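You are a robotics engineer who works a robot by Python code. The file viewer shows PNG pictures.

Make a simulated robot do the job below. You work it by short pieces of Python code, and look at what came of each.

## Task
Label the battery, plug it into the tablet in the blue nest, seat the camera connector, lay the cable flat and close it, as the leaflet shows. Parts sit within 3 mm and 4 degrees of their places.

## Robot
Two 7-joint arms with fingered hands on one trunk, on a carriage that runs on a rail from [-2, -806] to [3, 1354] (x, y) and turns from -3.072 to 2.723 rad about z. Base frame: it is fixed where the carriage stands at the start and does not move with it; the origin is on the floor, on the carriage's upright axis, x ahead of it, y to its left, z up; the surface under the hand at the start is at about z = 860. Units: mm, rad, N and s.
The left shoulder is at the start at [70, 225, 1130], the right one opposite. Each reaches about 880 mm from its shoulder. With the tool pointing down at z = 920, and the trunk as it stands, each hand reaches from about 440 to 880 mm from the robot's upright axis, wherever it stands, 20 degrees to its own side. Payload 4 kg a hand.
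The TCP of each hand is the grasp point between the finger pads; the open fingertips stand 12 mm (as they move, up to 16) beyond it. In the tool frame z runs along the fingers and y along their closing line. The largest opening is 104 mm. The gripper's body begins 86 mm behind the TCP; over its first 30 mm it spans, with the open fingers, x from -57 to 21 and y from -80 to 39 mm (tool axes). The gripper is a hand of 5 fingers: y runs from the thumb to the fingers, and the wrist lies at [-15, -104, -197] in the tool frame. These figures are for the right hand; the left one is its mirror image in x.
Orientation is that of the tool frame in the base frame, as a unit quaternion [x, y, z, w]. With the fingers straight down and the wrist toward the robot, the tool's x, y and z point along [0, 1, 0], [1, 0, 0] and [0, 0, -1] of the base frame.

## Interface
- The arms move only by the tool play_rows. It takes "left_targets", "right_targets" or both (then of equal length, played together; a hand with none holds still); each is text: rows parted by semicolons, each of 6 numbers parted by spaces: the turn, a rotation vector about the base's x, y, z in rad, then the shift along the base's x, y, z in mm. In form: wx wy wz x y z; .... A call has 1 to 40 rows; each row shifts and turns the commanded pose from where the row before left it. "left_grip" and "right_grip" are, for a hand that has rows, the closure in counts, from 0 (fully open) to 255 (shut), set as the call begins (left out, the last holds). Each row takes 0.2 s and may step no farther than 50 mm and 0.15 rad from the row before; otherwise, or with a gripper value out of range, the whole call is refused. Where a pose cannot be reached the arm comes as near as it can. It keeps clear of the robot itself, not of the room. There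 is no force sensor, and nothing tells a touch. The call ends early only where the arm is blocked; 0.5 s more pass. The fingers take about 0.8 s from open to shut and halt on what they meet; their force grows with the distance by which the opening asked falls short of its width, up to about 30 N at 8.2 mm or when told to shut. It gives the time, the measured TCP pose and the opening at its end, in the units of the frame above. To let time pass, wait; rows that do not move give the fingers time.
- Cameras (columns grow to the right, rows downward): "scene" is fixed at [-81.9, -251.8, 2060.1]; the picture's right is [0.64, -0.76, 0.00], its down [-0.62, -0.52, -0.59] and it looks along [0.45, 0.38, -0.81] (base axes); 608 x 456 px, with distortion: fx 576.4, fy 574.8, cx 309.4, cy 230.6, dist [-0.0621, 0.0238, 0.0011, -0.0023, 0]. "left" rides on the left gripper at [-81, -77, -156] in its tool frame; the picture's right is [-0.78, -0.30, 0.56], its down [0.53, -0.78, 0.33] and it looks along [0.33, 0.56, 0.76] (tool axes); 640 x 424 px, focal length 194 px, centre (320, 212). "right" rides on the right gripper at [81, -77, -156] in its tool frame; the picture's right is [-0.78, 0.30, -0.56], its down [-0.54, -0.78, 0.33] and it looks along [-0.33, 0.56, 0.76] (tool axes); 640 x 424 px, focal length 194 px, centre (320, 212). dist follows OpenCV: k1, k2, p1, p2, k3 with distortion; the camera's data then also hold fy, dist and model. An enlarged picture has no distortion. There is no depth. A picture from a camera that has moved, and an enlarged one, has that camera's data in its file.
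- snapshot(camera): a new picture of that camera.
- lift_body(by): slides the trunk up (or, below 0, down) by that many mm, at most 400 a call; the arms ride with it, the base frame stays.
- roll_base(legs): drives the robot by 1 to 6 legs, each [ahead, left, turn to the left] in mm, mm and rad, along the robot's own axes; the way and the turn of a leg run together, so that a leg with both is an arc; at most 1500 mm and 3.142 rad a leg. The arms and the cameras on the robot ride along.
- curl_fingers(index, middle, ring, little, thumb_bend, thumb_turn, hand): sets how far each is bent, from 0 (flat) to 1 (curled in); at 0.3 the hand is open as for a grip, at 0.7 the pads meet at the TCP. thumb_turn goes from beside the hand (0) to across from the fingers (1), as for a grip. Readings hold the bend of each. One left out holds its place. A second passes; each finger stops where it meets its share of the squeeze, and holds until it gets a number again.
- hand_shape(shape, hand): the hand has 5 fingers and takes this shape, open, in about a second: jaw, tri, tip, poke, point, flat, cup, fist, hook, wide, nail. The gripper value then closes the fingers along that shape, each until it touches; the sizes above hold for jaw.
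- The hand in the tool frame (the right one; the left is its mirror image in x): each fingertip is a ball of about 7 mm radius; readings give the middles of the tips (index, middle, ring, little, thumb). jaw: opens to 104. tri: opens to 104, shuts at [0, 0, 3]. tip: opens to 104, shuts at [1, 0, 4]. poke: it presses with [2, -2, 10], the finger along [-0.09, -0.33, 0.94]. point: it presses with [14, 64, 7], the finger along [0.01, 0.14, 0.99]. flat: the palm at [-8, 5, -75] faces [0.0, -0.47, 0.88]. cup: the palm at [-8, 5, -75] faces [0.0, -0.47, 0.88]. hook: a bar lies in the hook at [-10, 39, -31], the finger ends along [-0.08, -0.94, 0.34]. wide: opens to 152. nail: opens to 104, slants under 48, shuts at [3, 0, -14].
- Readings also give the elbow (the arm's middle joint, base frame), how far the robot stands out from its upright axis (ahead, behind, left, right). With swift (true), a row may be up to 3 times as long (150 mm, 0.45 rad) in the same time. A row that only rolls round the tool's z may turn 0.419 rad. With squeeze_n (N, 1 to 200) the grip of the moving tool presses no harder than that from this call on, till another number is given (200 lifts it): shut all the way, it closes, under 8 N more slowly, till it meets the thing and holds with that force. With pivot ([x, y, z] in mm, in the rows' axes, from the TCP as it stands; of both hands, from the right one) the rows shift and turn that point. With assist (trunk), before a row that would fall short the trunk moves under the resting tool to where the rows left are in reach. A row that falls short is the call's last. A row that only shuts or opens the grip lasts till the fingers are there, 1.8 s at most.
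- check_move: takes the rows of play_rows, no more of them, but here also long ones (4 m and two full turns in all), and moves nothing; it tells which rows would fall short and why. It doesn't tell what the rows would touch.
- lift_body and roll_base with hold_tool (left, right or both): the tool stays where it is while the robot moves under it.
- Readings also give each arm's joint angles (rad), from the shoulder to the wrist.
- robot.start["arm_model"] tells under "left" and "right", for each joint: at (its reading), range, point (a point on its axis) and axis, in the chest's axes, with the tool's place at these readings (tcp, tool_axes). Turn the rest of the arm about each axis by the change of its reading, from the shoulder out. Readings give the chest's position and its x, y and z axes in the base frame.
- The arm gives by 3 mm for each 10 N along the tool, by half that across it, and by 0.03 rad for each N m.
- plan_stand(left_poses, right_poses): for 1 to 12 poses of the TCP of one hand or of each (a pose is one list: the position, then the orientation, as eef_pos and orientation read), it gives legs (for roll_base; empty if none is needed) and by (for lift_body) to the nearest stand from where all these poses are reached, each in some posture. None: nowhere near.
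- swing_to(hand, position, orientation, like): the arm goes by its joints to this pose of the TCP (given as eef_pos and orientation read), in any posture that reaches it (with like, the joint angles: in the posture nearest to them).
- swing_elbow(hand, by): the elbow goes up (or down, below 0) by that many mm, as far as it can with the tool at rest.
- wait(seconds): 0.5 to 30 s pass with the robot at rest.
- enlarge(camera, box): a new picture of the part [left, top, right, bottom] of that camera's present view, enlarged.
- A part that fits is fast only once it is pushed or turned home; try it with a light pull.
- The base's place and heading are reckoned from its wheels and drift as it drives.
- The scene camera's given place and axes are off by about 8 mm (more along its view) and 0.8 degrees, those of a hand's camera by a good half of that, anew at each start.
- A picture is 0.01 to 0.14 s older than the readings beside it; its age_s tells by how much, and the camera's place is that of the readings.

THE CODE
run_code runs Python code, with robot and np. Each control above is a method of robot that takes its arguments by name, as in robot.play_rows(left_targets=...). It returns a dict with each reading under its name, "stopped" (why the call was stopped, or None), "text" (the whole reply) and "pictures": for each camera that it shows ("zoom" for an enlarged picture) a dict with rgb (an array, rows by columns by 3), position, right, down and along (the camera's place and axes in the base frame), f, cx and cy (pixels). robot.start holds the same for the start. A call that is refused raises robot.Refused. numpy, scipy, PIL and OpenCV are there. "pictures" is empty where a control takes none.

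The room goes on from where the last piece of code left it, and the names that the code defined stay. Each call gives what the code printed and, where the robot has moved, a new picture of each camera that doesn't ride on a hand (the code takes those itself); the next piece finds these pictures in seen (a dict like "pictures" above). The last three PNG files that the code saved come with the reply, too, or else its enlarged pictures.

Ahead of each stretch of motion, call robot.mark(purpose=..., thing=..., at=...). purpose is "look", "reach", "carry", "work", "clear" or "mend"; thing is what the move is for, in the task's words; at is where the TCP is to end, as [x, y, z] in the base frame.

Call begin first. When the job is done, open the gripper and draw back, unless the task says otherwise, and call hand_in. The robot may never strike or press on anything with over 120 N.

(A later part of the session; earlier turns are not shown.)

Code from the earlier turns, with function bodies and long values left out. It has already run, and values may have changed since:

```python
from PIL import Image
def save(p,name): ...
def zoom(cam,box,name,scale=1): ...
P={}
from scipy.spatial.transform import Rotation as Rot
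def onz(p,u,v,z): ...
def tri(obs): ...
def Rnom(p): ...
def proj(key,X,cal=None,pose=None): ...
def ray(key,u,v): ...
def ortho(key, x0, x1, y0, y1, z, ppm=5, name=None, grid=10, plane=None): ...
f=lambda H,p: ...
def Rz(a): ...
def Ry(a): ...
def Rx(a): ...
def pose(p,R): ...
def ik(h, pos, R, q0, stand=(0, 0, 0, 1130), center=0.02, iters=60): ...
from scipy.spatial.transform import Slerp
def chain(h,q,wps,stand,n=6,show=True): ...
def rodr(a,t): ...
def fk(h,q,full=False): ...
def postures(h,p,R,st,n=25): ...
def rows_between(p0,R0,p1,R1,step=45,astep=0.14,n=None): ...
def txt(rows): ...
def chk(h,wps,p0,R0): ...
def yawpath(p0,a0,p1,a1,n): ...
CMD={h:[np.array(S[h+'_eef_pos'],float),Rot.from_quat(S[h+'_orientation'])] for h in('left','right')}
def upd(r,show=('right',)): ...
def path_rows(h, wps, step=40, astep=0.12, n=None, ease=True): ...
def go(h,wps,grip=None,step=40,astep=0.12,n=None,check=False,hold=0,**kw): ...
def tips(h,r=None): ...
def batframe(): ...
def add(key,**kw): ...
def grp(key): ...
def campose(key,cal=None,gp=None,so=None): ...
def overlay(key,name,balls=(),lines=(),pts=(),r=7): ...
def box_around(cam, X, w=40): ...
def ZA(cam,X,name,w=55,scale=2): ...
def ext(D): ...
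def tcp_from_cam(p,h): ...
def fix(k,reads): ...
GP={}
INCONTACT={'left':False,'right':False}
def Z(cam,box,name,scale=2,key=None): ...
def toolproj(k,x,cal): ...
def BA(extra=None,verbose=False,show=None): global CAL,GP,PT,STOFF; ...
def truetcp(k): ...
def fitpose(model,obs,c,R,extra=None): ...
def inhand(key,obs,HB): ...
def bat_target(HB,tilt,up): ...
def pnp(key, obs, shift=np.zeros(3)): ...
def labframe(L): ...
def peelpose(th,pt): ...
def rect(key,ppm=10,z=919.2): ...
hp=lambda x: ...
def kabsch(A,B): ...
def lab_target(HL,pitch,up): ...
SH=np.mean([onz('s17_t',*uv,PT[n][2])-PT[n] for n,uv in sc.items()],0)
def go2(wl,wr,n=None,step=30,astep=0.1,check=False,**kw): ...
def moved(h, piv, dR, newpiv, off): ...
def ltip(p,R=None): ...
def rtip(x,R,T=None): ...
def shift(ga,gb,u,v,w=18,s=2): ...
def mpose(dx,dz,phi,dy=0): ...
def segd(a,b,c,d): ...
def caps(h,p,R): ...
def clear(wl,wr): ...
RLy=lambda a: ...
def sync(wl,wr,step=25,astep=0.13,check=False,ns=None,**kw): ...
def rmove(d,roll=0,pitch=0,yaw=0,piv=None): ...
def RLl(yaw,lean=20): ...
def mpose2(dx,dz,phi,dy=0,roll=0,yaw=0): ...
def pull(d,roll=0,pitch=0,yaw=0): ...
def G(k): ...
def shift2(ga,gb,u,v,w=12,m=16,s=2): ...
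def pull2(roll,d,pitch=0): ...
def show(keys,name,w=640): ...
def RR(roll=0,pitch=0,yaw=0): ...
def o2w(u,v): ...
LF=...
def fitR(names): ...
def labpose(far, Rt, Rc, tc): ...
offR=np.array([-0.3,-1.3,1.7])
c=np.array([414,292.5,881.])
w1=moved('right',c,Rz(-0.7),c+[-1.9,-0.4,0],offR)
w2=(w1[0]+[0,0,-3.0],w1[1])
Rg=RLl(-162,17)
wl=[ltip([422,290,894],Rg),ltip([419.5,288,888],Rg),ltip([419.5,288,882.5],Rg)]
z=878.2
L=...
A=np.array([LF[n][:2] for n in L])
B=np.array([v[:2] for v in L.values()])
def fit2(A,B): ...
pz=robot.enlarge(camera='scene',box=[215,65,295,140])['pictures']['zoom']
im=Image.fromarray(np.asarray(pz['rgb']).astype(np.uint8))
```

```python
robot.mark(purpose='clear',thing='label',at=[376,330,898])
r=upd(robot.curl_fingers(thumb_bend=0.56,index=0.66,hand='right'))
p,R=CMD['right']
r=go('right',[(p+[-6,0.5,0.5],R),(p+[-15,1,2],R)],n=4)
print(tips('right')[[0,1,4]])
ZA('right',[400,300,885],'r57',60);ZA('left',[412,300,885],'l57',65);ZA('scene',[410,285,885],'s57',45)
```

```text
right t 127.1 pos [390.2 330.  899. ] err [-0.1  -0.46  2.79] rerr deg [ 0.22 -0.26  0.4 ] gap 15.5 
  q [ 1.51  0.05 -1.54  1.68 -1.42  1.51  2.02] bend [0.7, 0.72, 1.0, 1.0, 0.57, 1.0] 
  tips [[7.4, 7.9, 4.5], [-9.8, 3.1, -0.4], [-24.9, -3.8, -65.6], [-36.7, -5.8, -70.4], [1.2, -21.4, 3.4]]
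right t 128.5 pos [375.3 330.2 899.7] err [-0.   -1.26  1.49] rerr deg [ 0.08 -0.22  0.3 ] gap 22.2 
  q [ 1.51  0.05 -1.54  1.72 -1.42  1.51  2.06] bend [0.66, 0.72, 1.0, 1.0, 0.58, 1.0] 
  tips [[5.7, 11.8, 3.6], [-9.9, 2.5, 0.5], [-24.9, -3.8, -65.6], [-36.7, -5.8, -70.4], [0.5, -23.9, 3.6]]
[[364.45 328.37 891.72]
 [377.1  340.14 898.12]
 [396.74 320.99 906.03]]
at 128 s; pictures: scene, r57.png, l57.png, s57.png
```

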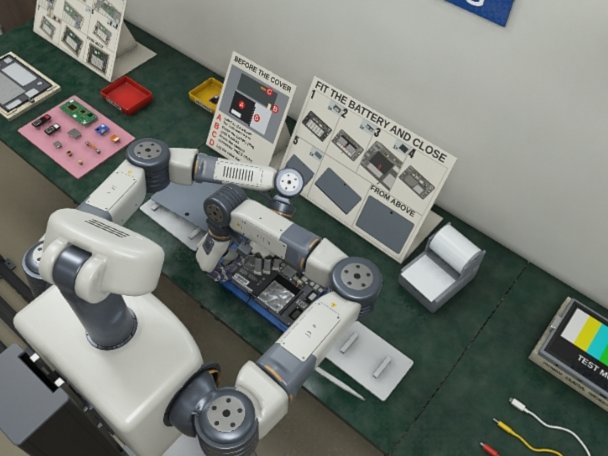

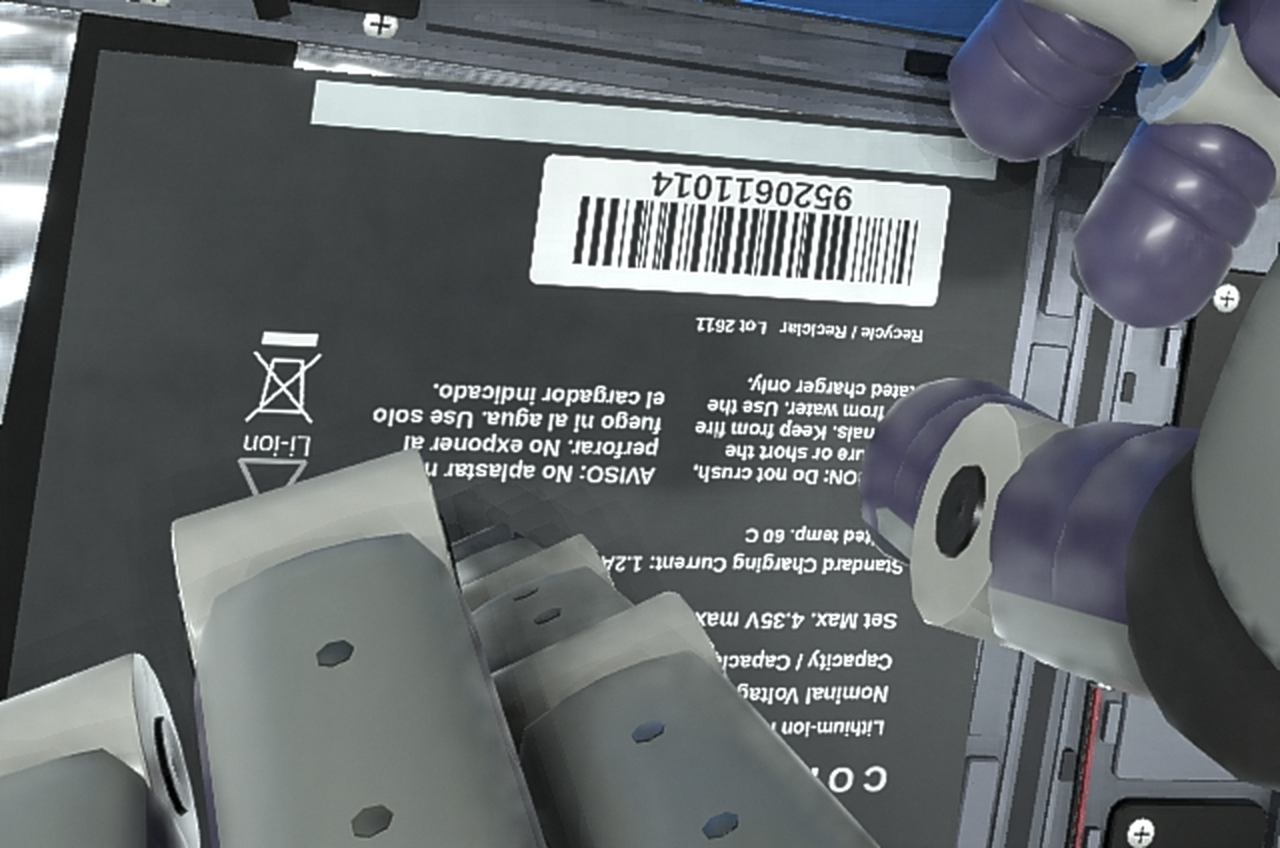

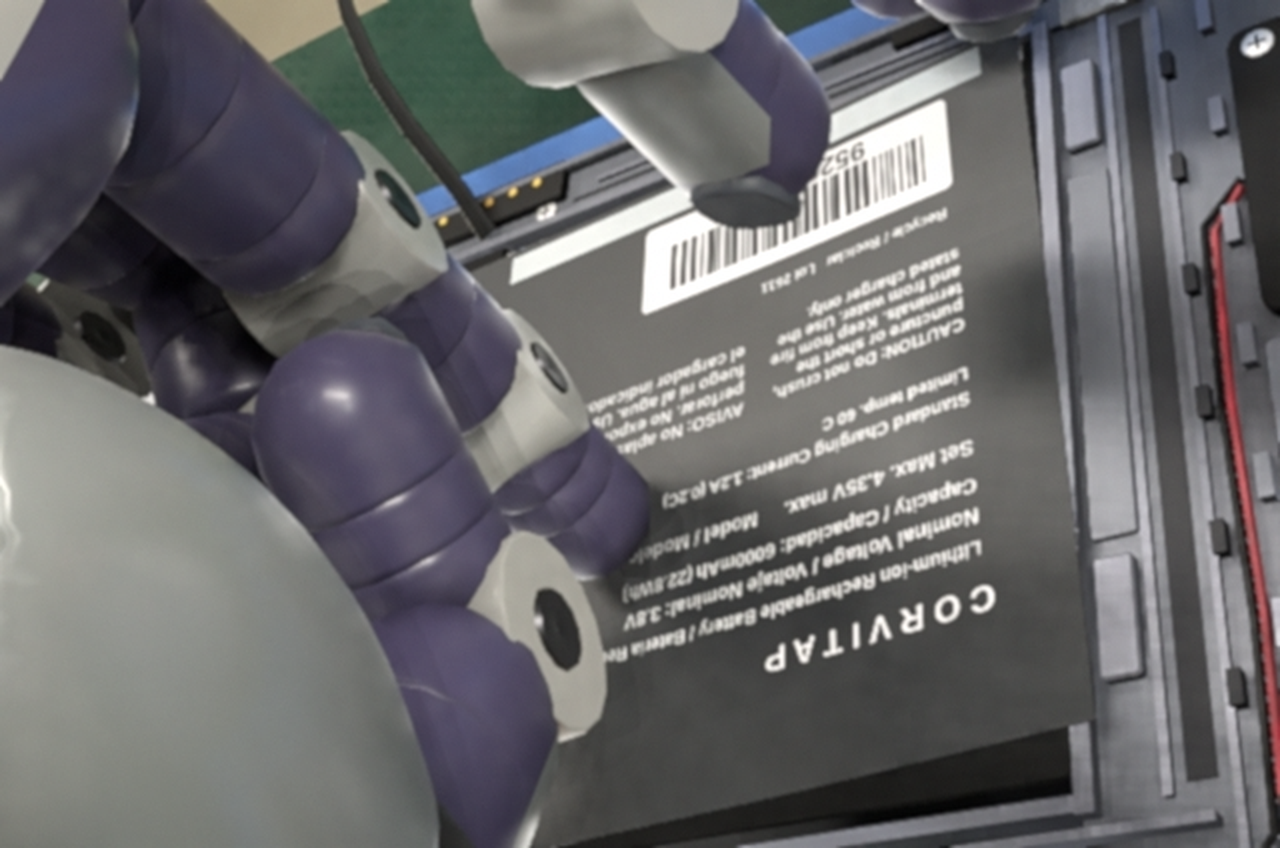

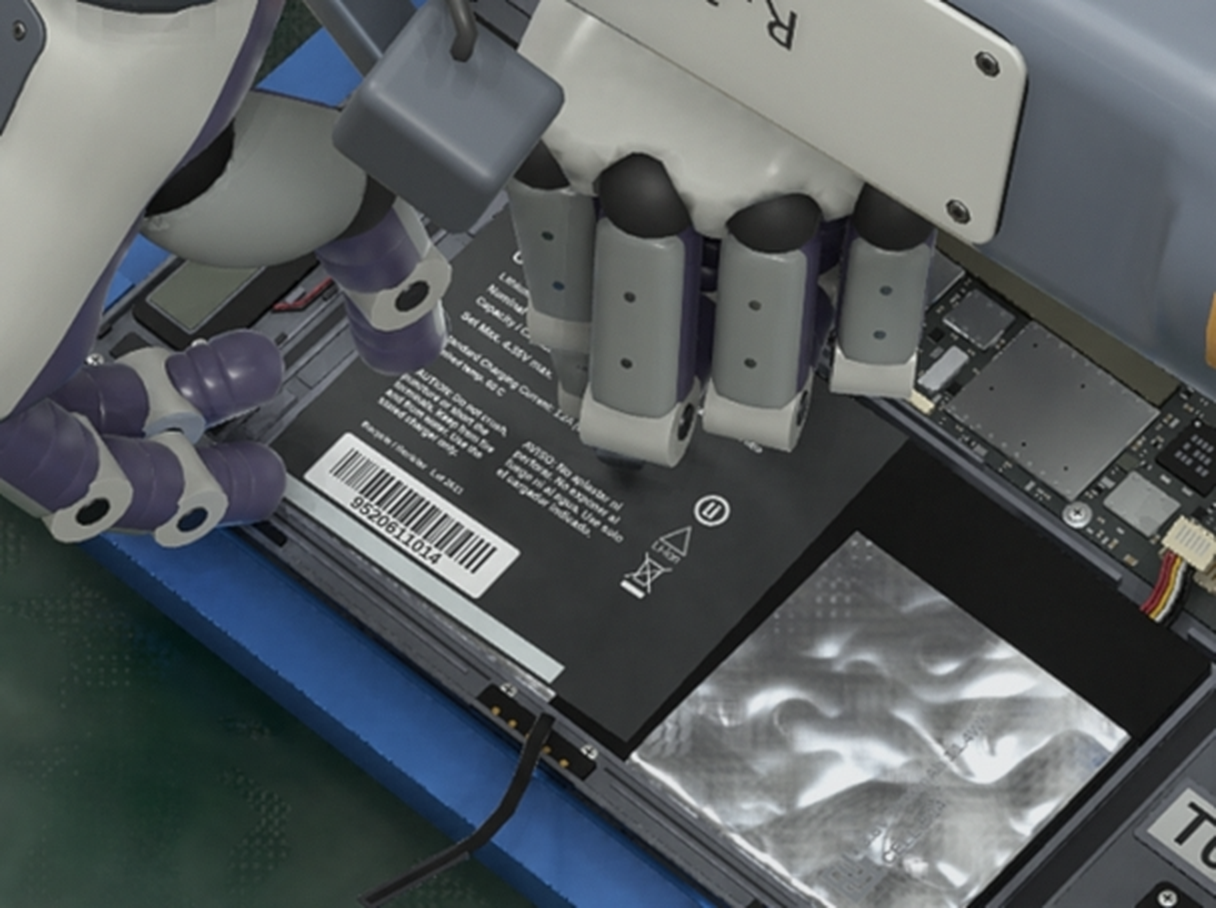

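```python
sa,sb=G('s56'),G('s57')
for n,(u,v) in dict(Li=(717,503),bin=(652,568),AV=(580,490),bc=(495,555),bi1=(862,530),cellNL=(640,750),cellFR=(1130,733),pins=(510,712),b3=(1079,511),sh=(1075,490),scr=(1170,890)).items():
    d,m=shift2(sa,sb,u,v,w=9,m=10);print(n,d,m,(onz('s56',u+d[0],v+d[1],878)-onz('s56',u,v,878))[:2].round(2))
pnp('r57',dict(sp3=(1141,833)),np.array([-1.3,0,0]))
ortho('r57',365,460,235,350,878.1,ppm=8,name='o57',grid=10);
```

```text
Li [-5.5  7. ] 0.99 [-1.69 -0.23]
bin [-5.5  7. ] 0.97 [-1.67 -0.23]
AV [-5.5  7. ] 0.94 [-1.68 -0.24]
bc [-6.  8.] 0.99 [-1.87 -0.32]
bi1 [-4.5  6. ] 0.98 [-1.43 -0.21]
cellNL [-5.  7.] 0.96 [-1.57 -0.28]
cellFR [-5.   6.5] 0.99 [-1.54 -0.17]
pins [-3.   4.5] 0.99 [-0.99 -0.22]
b3 [-3.   3.5] 0.99 [-0.89 -0.07]
sh [-3.   3.5] 0.99 [-0.89 -0.07]
scr [-2.5  3.5] 0.97 [-0.79 -0.11]
r57 pnp px [0.] [-0.2  -0.1  -0.14]
at 128 s; pictures: o57.png
```

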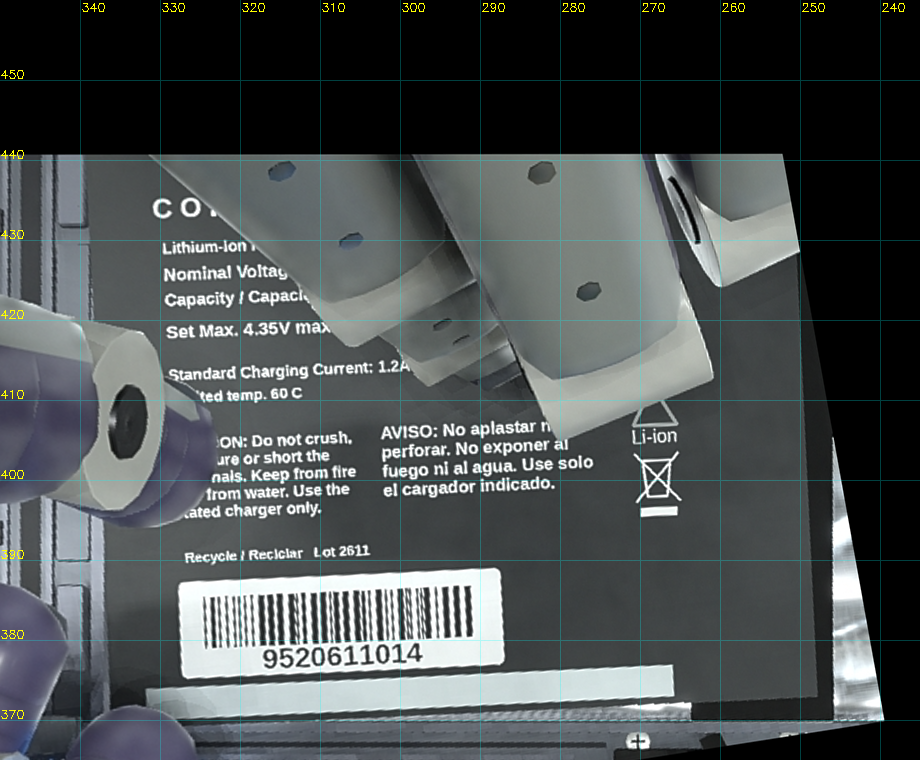

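```python
SH=np.array([-1.35,-0.05,0])
def RP(pitch,yaw=0,roll=0):
    # palm-up attitude: fingers below, tool z ahead and down by pitch
    M=np.array([[0,-1,0],[0,0,-1],[1,0,0.]]).T
    return Rz(yaw)*Ry(pitch)*Rx(roll)*Rot.from_matrix(M)
print(RP(52).as_matrix().T.round(2))
TP=np.array([2.3,-0.1,3.0])
cl=np.array([410.6,293.5]);Rl2=Rz(2.4)
def tile(i,j,z=883.2): return np.r_[cl+Rl2.apply([i*25.7,j*29.3,0])[:2],z]
seq=[(1,0),(1,1),(0,1),(-1,1),(-1,0),(-1,-1),(0,-1),(1,-1)]
wl=[ltip(tile(*s),Rg) for s in seq]
p,R=CMD['right'];Rc=RP(52,-3);S=Slerp([0,1],Rot.concatenate([R,Rc]))
wr=[(np.array([358,329,908.]),S(0.15)),(np.array([328,312,914.]),S(0.55)),(np.array([303,285,908.]),S(0.9)),rtip([296,268,900],Rc,TP),None,None,None,None]
last=None
for a,b in zip(wl,wr):
    last=b or last;print(clear(a,last)[:2])
r=sync(wl,wr,step=14,check=True)
```

```text
[[ 0.   -1.    0.  ]
 [-0.79  0.   -0.62]
 [ 0.62  0.   -0.79]]
[(21, 'idx2', 'th2'), (23, 'idx', 'th2')]
[(50, 'idx2', 'th2'), (52, 'idx', 'th2')]
[(59, 'idx2', 'th2'), (61, 'idx', 'th2')]
[(50, 'idx2', 'th2'), (52, 'idx', 'th2')]
[(37, 'idx2', 'th2'), (39, 'idx', 'th2')]
[(35, 'idx2', 'th2'), (37, 'idx', 'th2')]
[(59, 'idx2', 'th2'), (61, 'idx', 'th2')]
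[(85, 'idx2', 'th2'), (87, 'idx', 'th2')]
20 every row is in reach
left fingertips at the last pose, as now bent (base frame): [[436.0, 266.0, 883.0], [459.0, 261.0, 929.0], [469.0, 248.0, 936.0], [476.0, 237.0, 941.0], [452.0, 275.0, 924.0]]
right fingertips at the last pose, as now bent (base frame): [[287.0, 265.0, 892.0], [293.0, 281.0, 901.0], [258.0, 297.0, 957.0], [258.0, 309.0, 961.0], [315.0, 269.0, 915.0]]
at 128 s; pictures: scene
```

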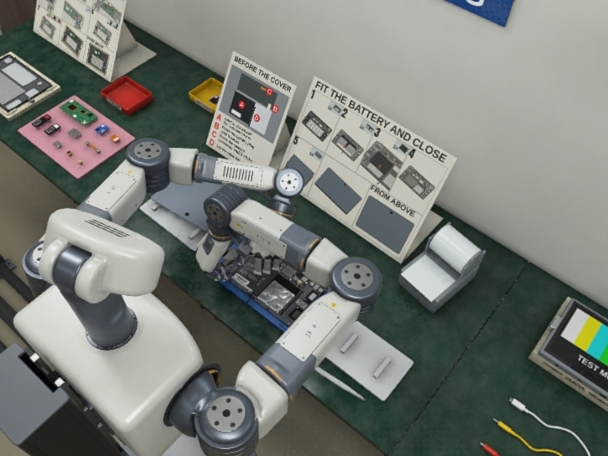

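```python
robot.mark(purpose='work',thing='label',at=[438,265,886])
r=sync(wl,wr,step=14)
INCONTACT['right']=False
print(tips('left')[0],tips('right')[[0,4]])
ZA('right',[420,260,880],'r58',90);ZA('left',[470,215,882],'l58',50);ZA('scene',[425,255,880],'s58',55)
```

```text
left t 132.9 pos [438.1 264.3 889. ] err [-1.73 -0.45  3.41] rerr deg [-0.18  0.44 -0.04] gap 0.0 
  q [ 1.43  0.3  -1.59  1.26  2.37 -1.75 -1.83] bend [0.7, 0.93, 0.95, 0.96, 1.0, 1.0] 
  tips [[-1.8, 2.6, 3.9], [8.8, -3.7, -47.2], [25.7, -7.6, -54.6], [36.5, -8.2, -60.8], [-6.0, -2.5, -40.7]]
right t 132.9 pos [294.7 270.  902.1] err [ 0.2 -1.7  1.5] rerr deg [-0.2   0.03  0.1 ] gap 24.0 
  q [ 1.6   0.09 -1.61  2.23 -1.59  1.53  2.19] bend [0.66, 0.72, 1.0, 1.0, 0.58, 1.0] 
  tips [[5.7, 11.8, 3.6], [-9.9, 2.5, 0.5], [-24.9, -3.8, -65.6], [-36.7, -5.8, -70.4], [-1.1, -25.8, 2.6]]
[434.07 264.88 886.06] [[287.33 264.63 892.02]
 [316.67 270.04 915.92]]
at 133 s; pictures: scene, r58.png, l58.png, s58.png
```

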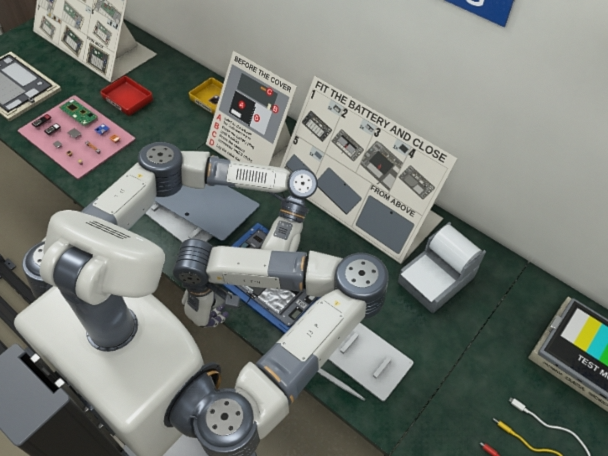

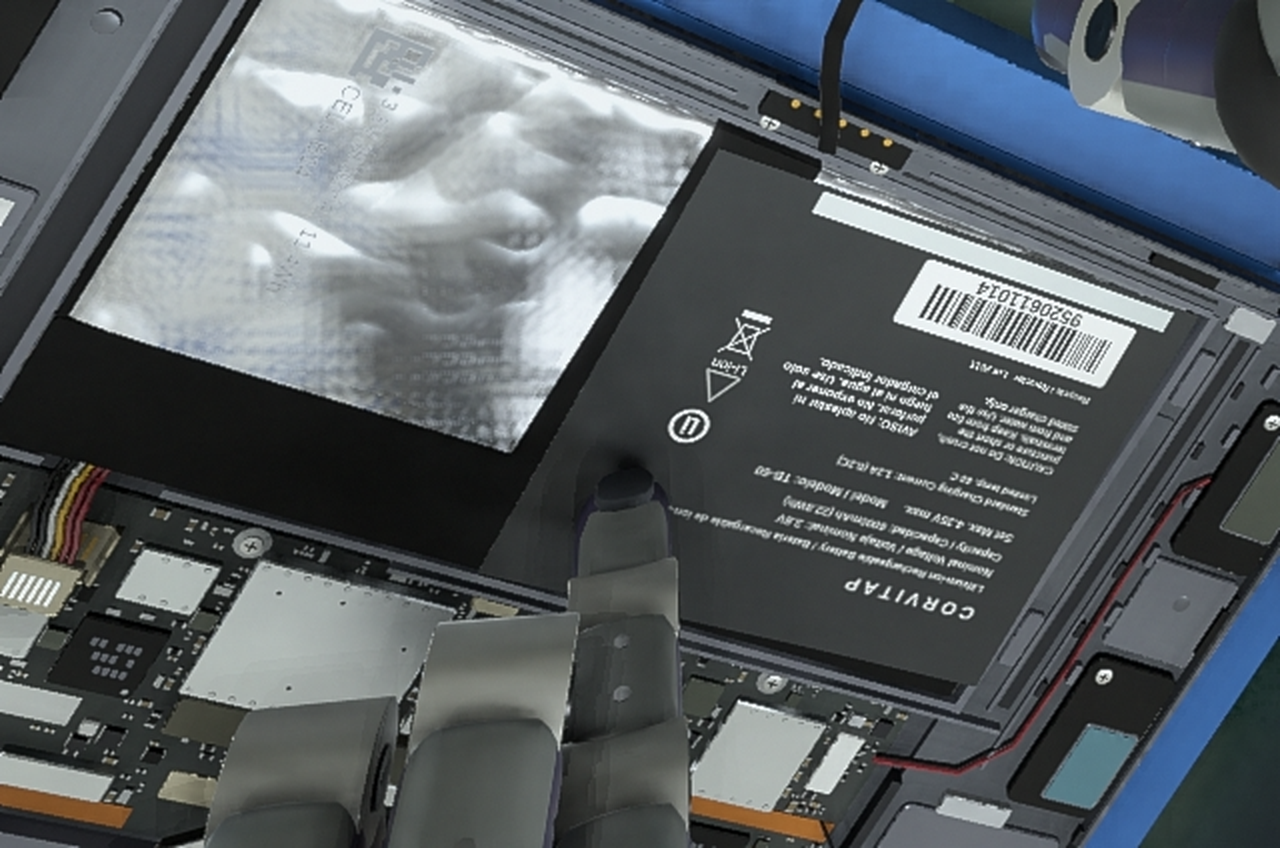

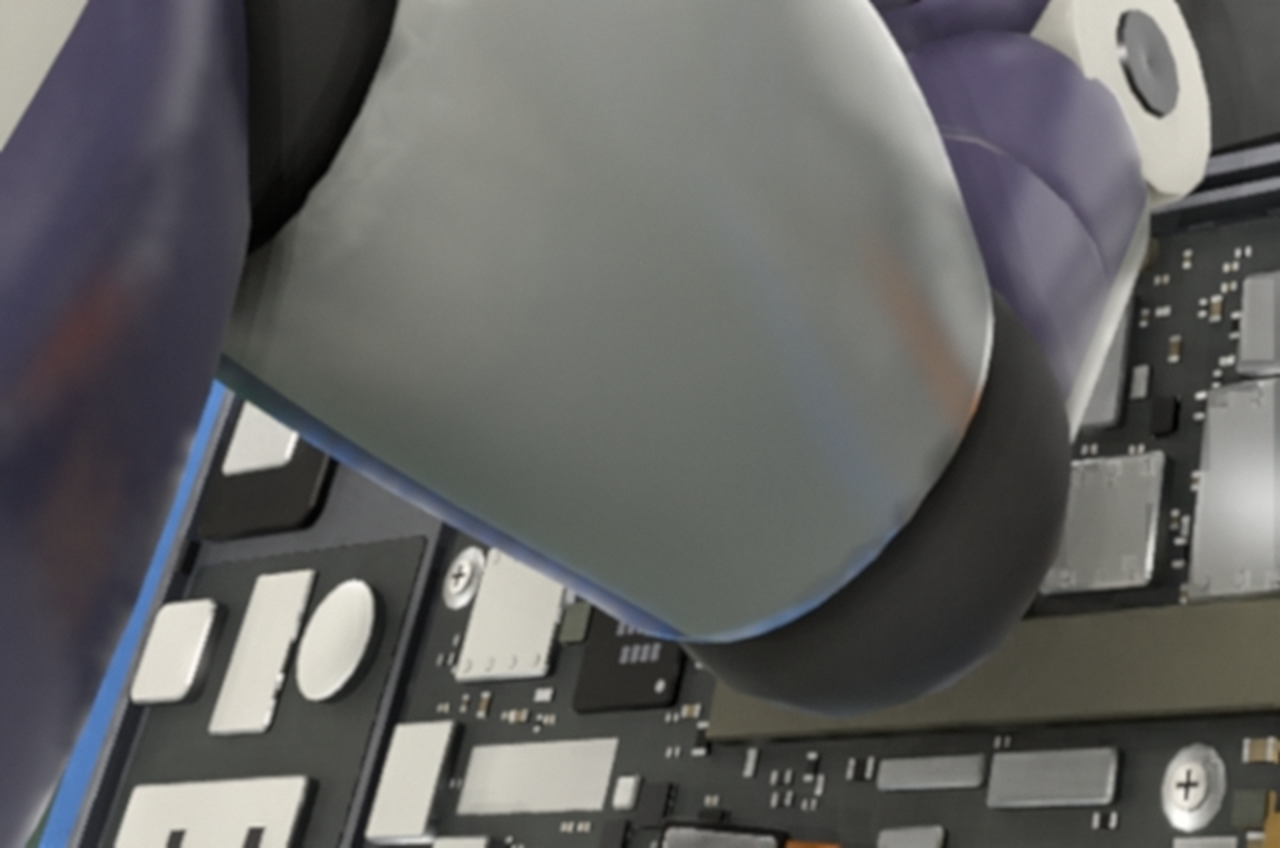

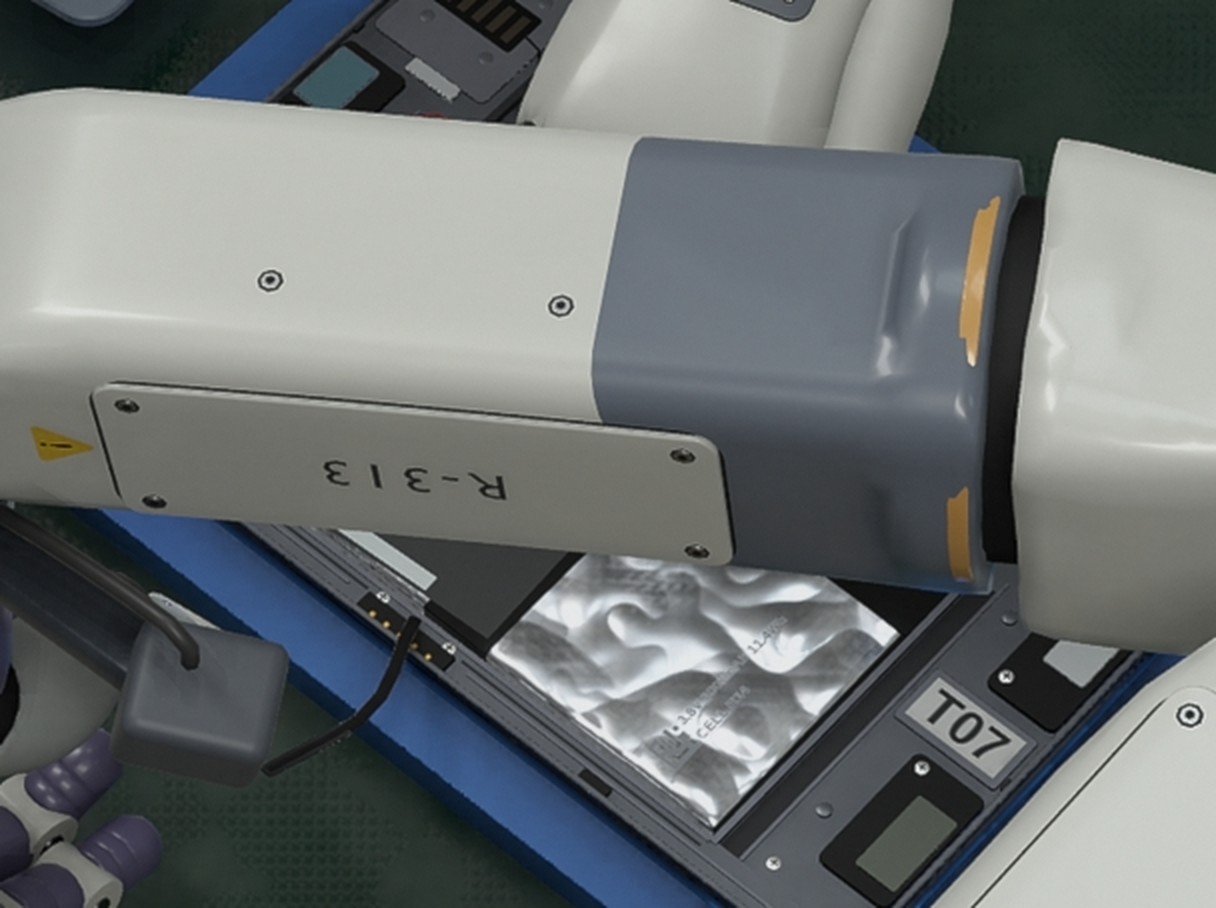

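```python
pnp('r58',dict(sp3=(1103,677),b3=(251,544),b6=(772,683)),np.array([-0.5,0,0]))
ZA('right',[464,196,881],'r58p',22);ZA('left',[500,236,881],'l58c',22)
for k in ('r58p',): GP[grp(k)]=GP[grp('r58')]
print('bi1',onz('r58',513,452,877.9),'cell FR',onz('r58',71,316,877.9),'screw',onz('r58',879,167,879),onz('r58',769,123,879))
ortho('r58',365,500,170,350,878.1,ppm=6,name='o58',grid=10);
```

```text
r58 pnp px [1.2 0.1 1.4] [-0.14 -0.53  0.1 ]
bi1 [431.75 244.99 877.9 ] cell FR [431.42 181.71 877.9 ] screw [367.43 269.86 879.  ] [367.6  250.94 879.  ]
at 133 s; pictures: r58p.png, l58c.png, o58.png
```

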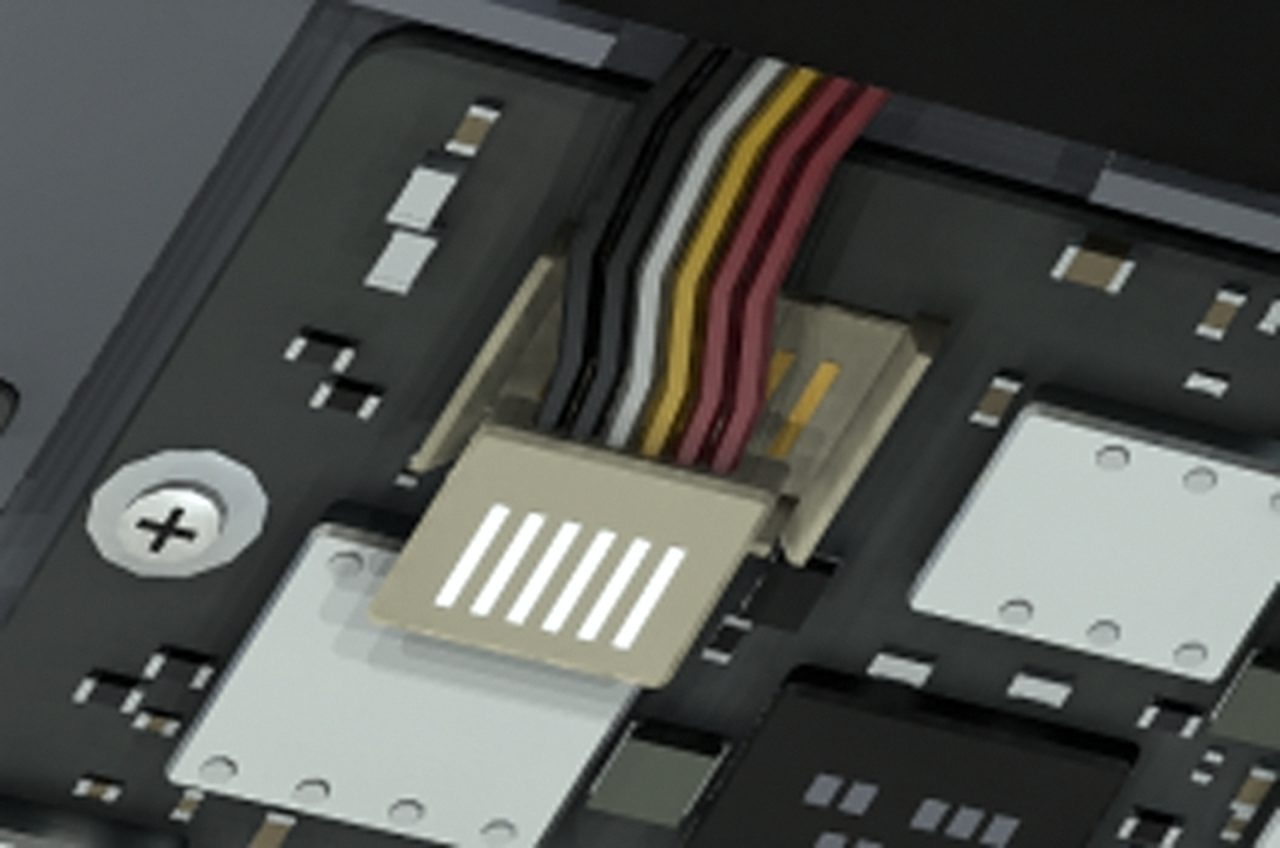

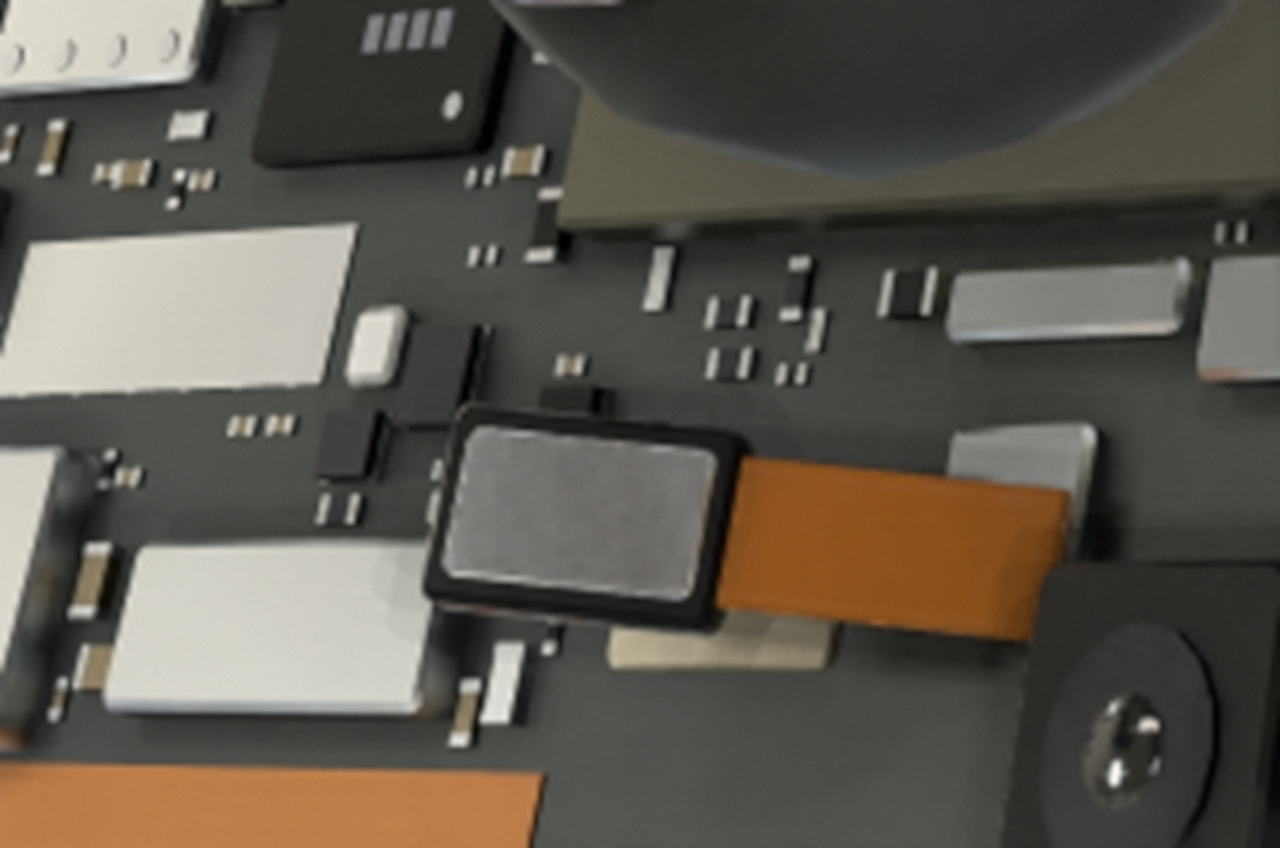

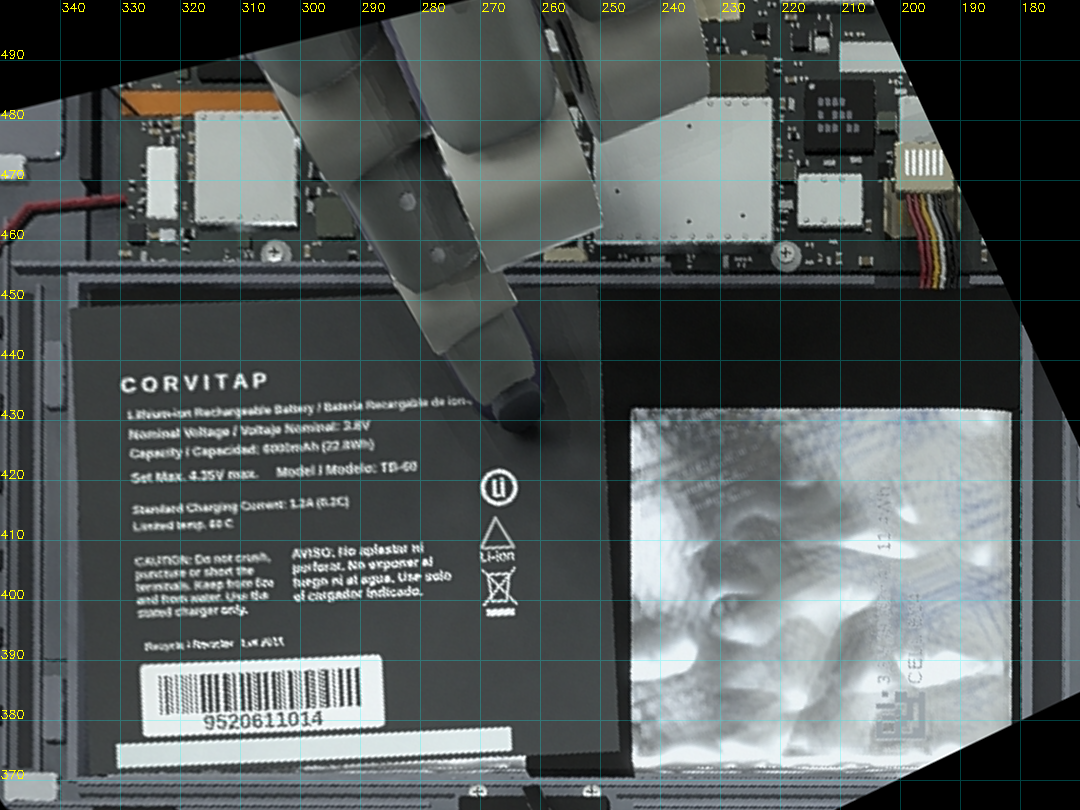

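```python
Z('right',[0,0,640,424],'r58w');Z('left',[0,0,640,424],'l58w');Z('scene',[130,40,470,295],'s58w')
GP[grp('r58w')]=GP[grp('r58')]
print(P['r58w']['f'],P['s58w']['f'])
```

```text
194.1 1012.4
at 133 s; pictures: r58w.png, l58w.png, s58w.png
```

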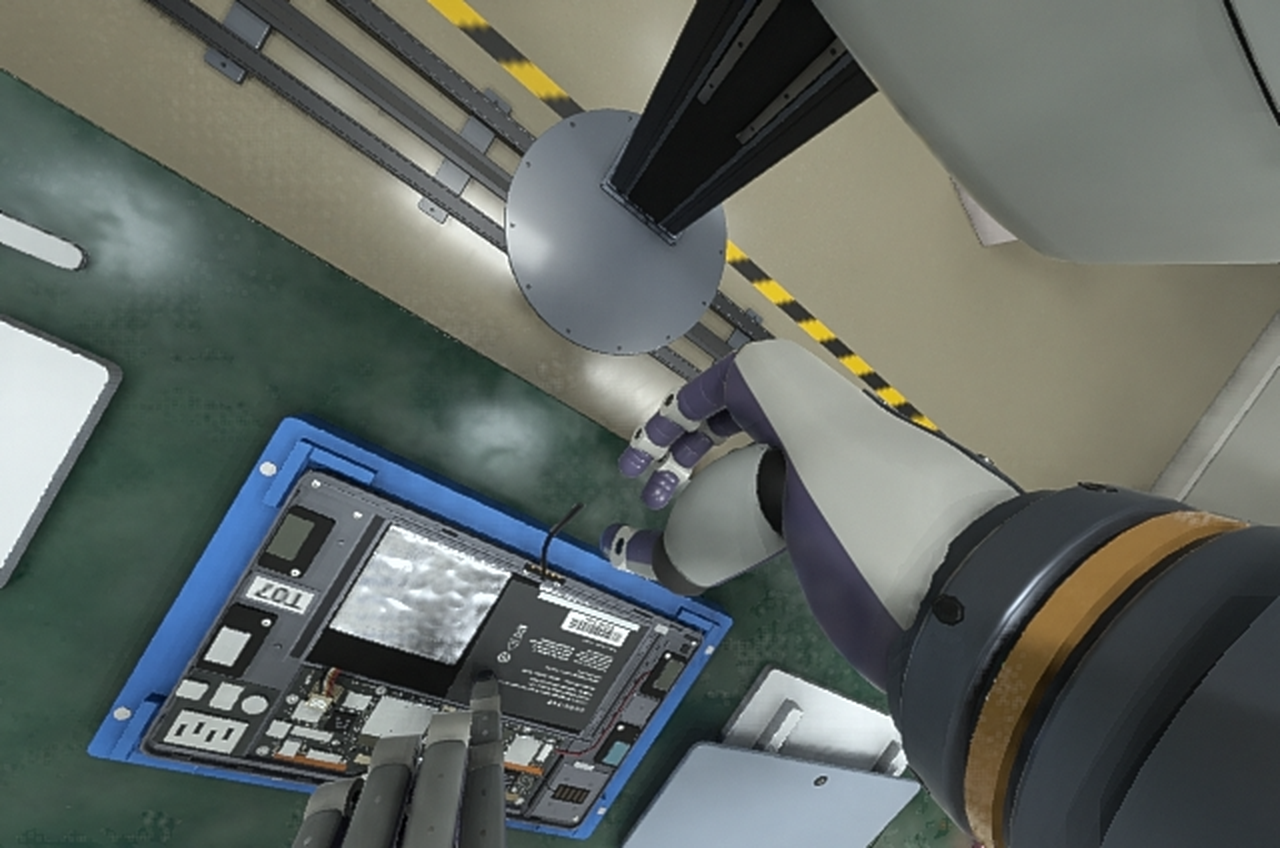

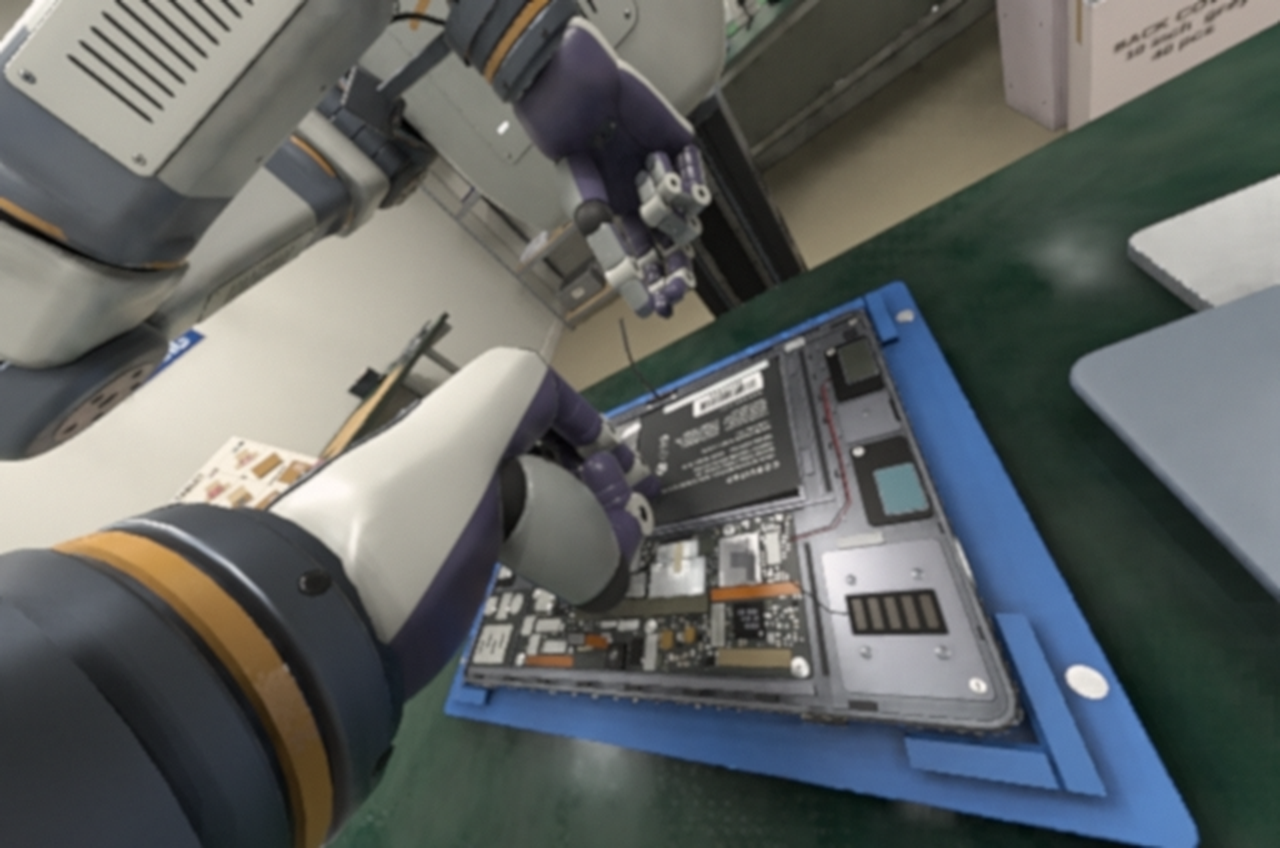

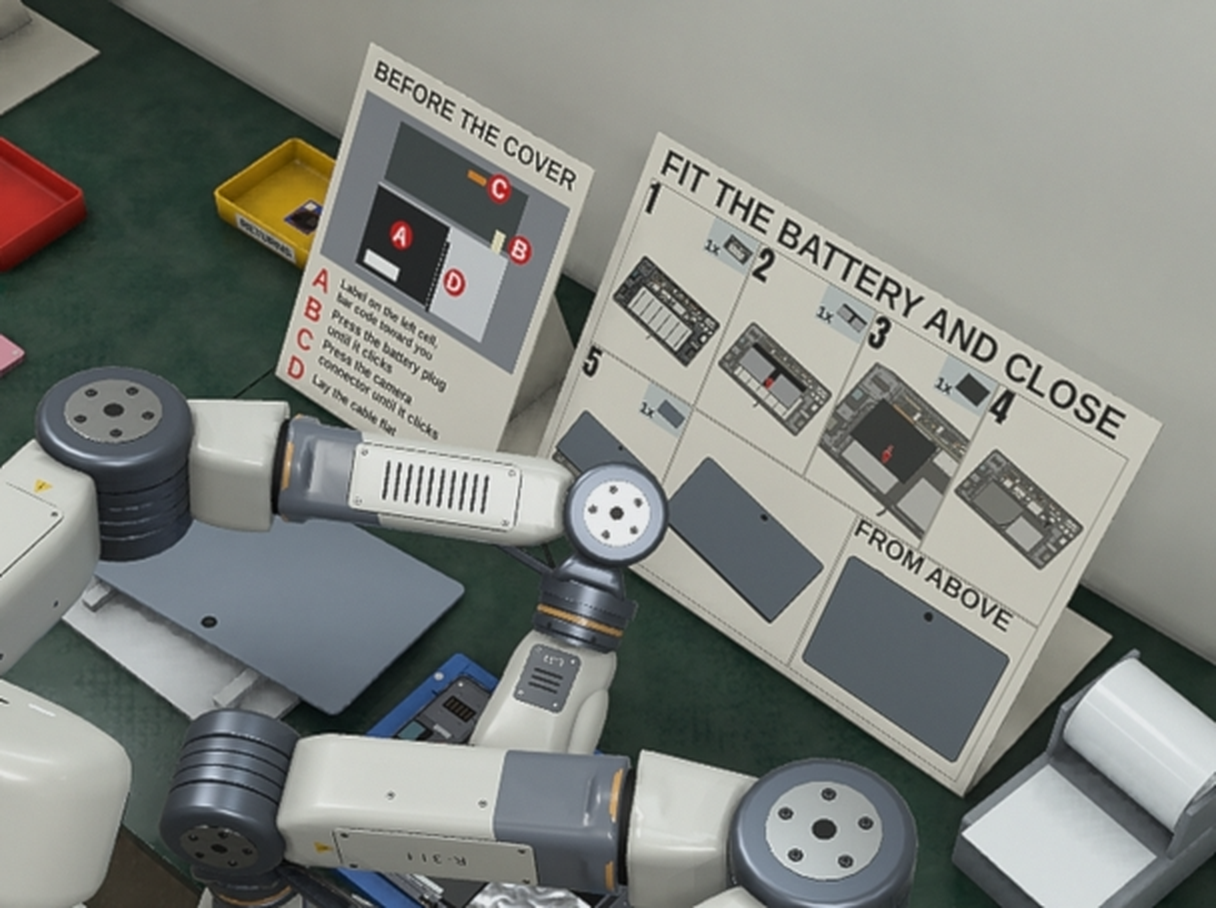

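```python
BR=onz('s58w',963,795,858.5);BK=onz('s58w',1112,636,858.5);print('big bottom right',BR,'back foot',BK)
print('big bottom mid',onz('s58w',640,582,858.5),'small BL',onz('s58w',277,374,858.5))
def onplane(k,u,v,p0,n):
    o,d=ray(k,u,v);return o+d*((p0-o)@n)/(d@n)
side=np.cross(BK-BR,[0,0,1.]);side/=np.linalg.norm(side)
TR=onplane('s58w',1163,424,BR,side);print('top right',TR,'lean',np.degrees(np.arctan2(np.linalg.norm((TR-BR)[:2]),TR[2]-BR[2])))
TL=onz('s58w',659,134,TR[2]);print('top left',TL)
print('table edge',onz('r58w',0,70,858),onz('r58w',610,435,858),onz('l58w',830,262,858))
for yaw,lean in ((-162,17),(-150,15),(-140,12)):
    Rq=RLl(yaw,lean)
    print(yaw,lean,'wrist',ltip([502,233,880],Rq)[0]+Rq.apply([15,-104,-197]))
    go('left',[ltip([440,255,897],Rg),ltip([464.5,195,897],Rq),ltip([467,195,878],Rq),ltip([467,195,897],Rq),ltip([501,234,897],Rq),ltip([501,232,876],Rq)],check=True)
```

```text
big bottom right [679.48  47.71 858.5 ] back foot [869.54  42.31 858.5 ]
big bottom mid [679.8  343.18 858.5 ] small BL [654.86 707.09 858.5 ]
top right [ 828.14   43.49 1119.98] lean 29.629274813931943
top left [ 837.11  463.33 1119.98]
table edge [281.05  -8.89 858.  ] [283.22 255.49 858.  ] [283.99 371.84 858.  ]
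-162 17 wrist [ 658.33  266.72 1040.38]
6 rows: every row is in reach
left fingertips at the last pose, as now bent (base frame): [[498.0, 232.0, 875.0], [522.0, 228.0, 922.0], [532.0, 214.0, 929.0], [540.0, 204.0, 934.0], [515.0, 241.0, 917.0]]
-150 15 wrist [ 643.18  295.59 1045.81]
6 rows: every row is in reach
left fingertips at the last pose, as now bent (base frame): [[499.0, 231.0, 875.0], [521.0, 232.0, 923.0], [534.0, 220.0, 930.0], [543.0, 212.0, 935.0], [512.0, 244.0, 917.0]]
-140 12 wrist [ 623.52  313.4  1053.58]
8 rows: every row is in reach
left fingertips at the last pose, as now bent (base frame): [[499.0, 231.0, 875.0], [519.0, 234.0, 924.0], [533.0, 225.0, 931.0], [543.0, 217.0, 936.0], [508.0, 244.0, 918.0]]
at 133 s; pictures: scene
```

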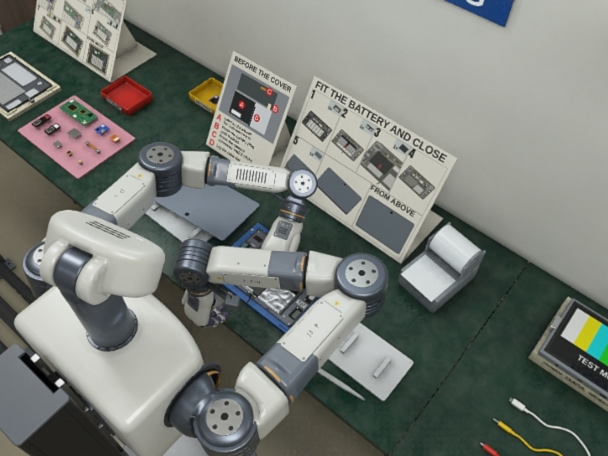

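```python
robot.mark(purpose='reach',thing='battery plug',at=[466,195,900])
Rq=RLl(-150,17);offL=np.array([-0.2,-0.7,0.3])
r=go('left',[ltip([438,260,894],Rg),ltip([455,218,901],RLl(-154,17)),ltip([464.5,194.8,897.5],Rq)],step=22)
INCONTACT['left']=False
print(tips('left')[0])
ZA('right',[464,196,884],'r59',22);ZA('left',[464,196,884],'l59',25);ZA('scene',[464,196,884],'s59',20)
```

```text
left t 134.3 pos [467.9 194.  899.8] err [ 0.89 -0.41 -0.09] rerr deg [ 0.05  0.1  -0.09] gap 0.0 
  q [ 1.44  0.16 -1.56  1.1   2.4  -1.62 -1.7 ] bend [0.71, 0.93, 0.95, 0.96, 1.0, 1.0] 
  tips [[-4.2, -1.4, 2.1], [8.8, -3.7, -47.2], [25.7, -7.6, -54.6], [36.5, -8.2, -60.8], [-6.0, -2.5, -40.7]]
[466.43 198.   897.39]
at 134 s; pictures: scene, r59.png, l59.png, s59.png
```

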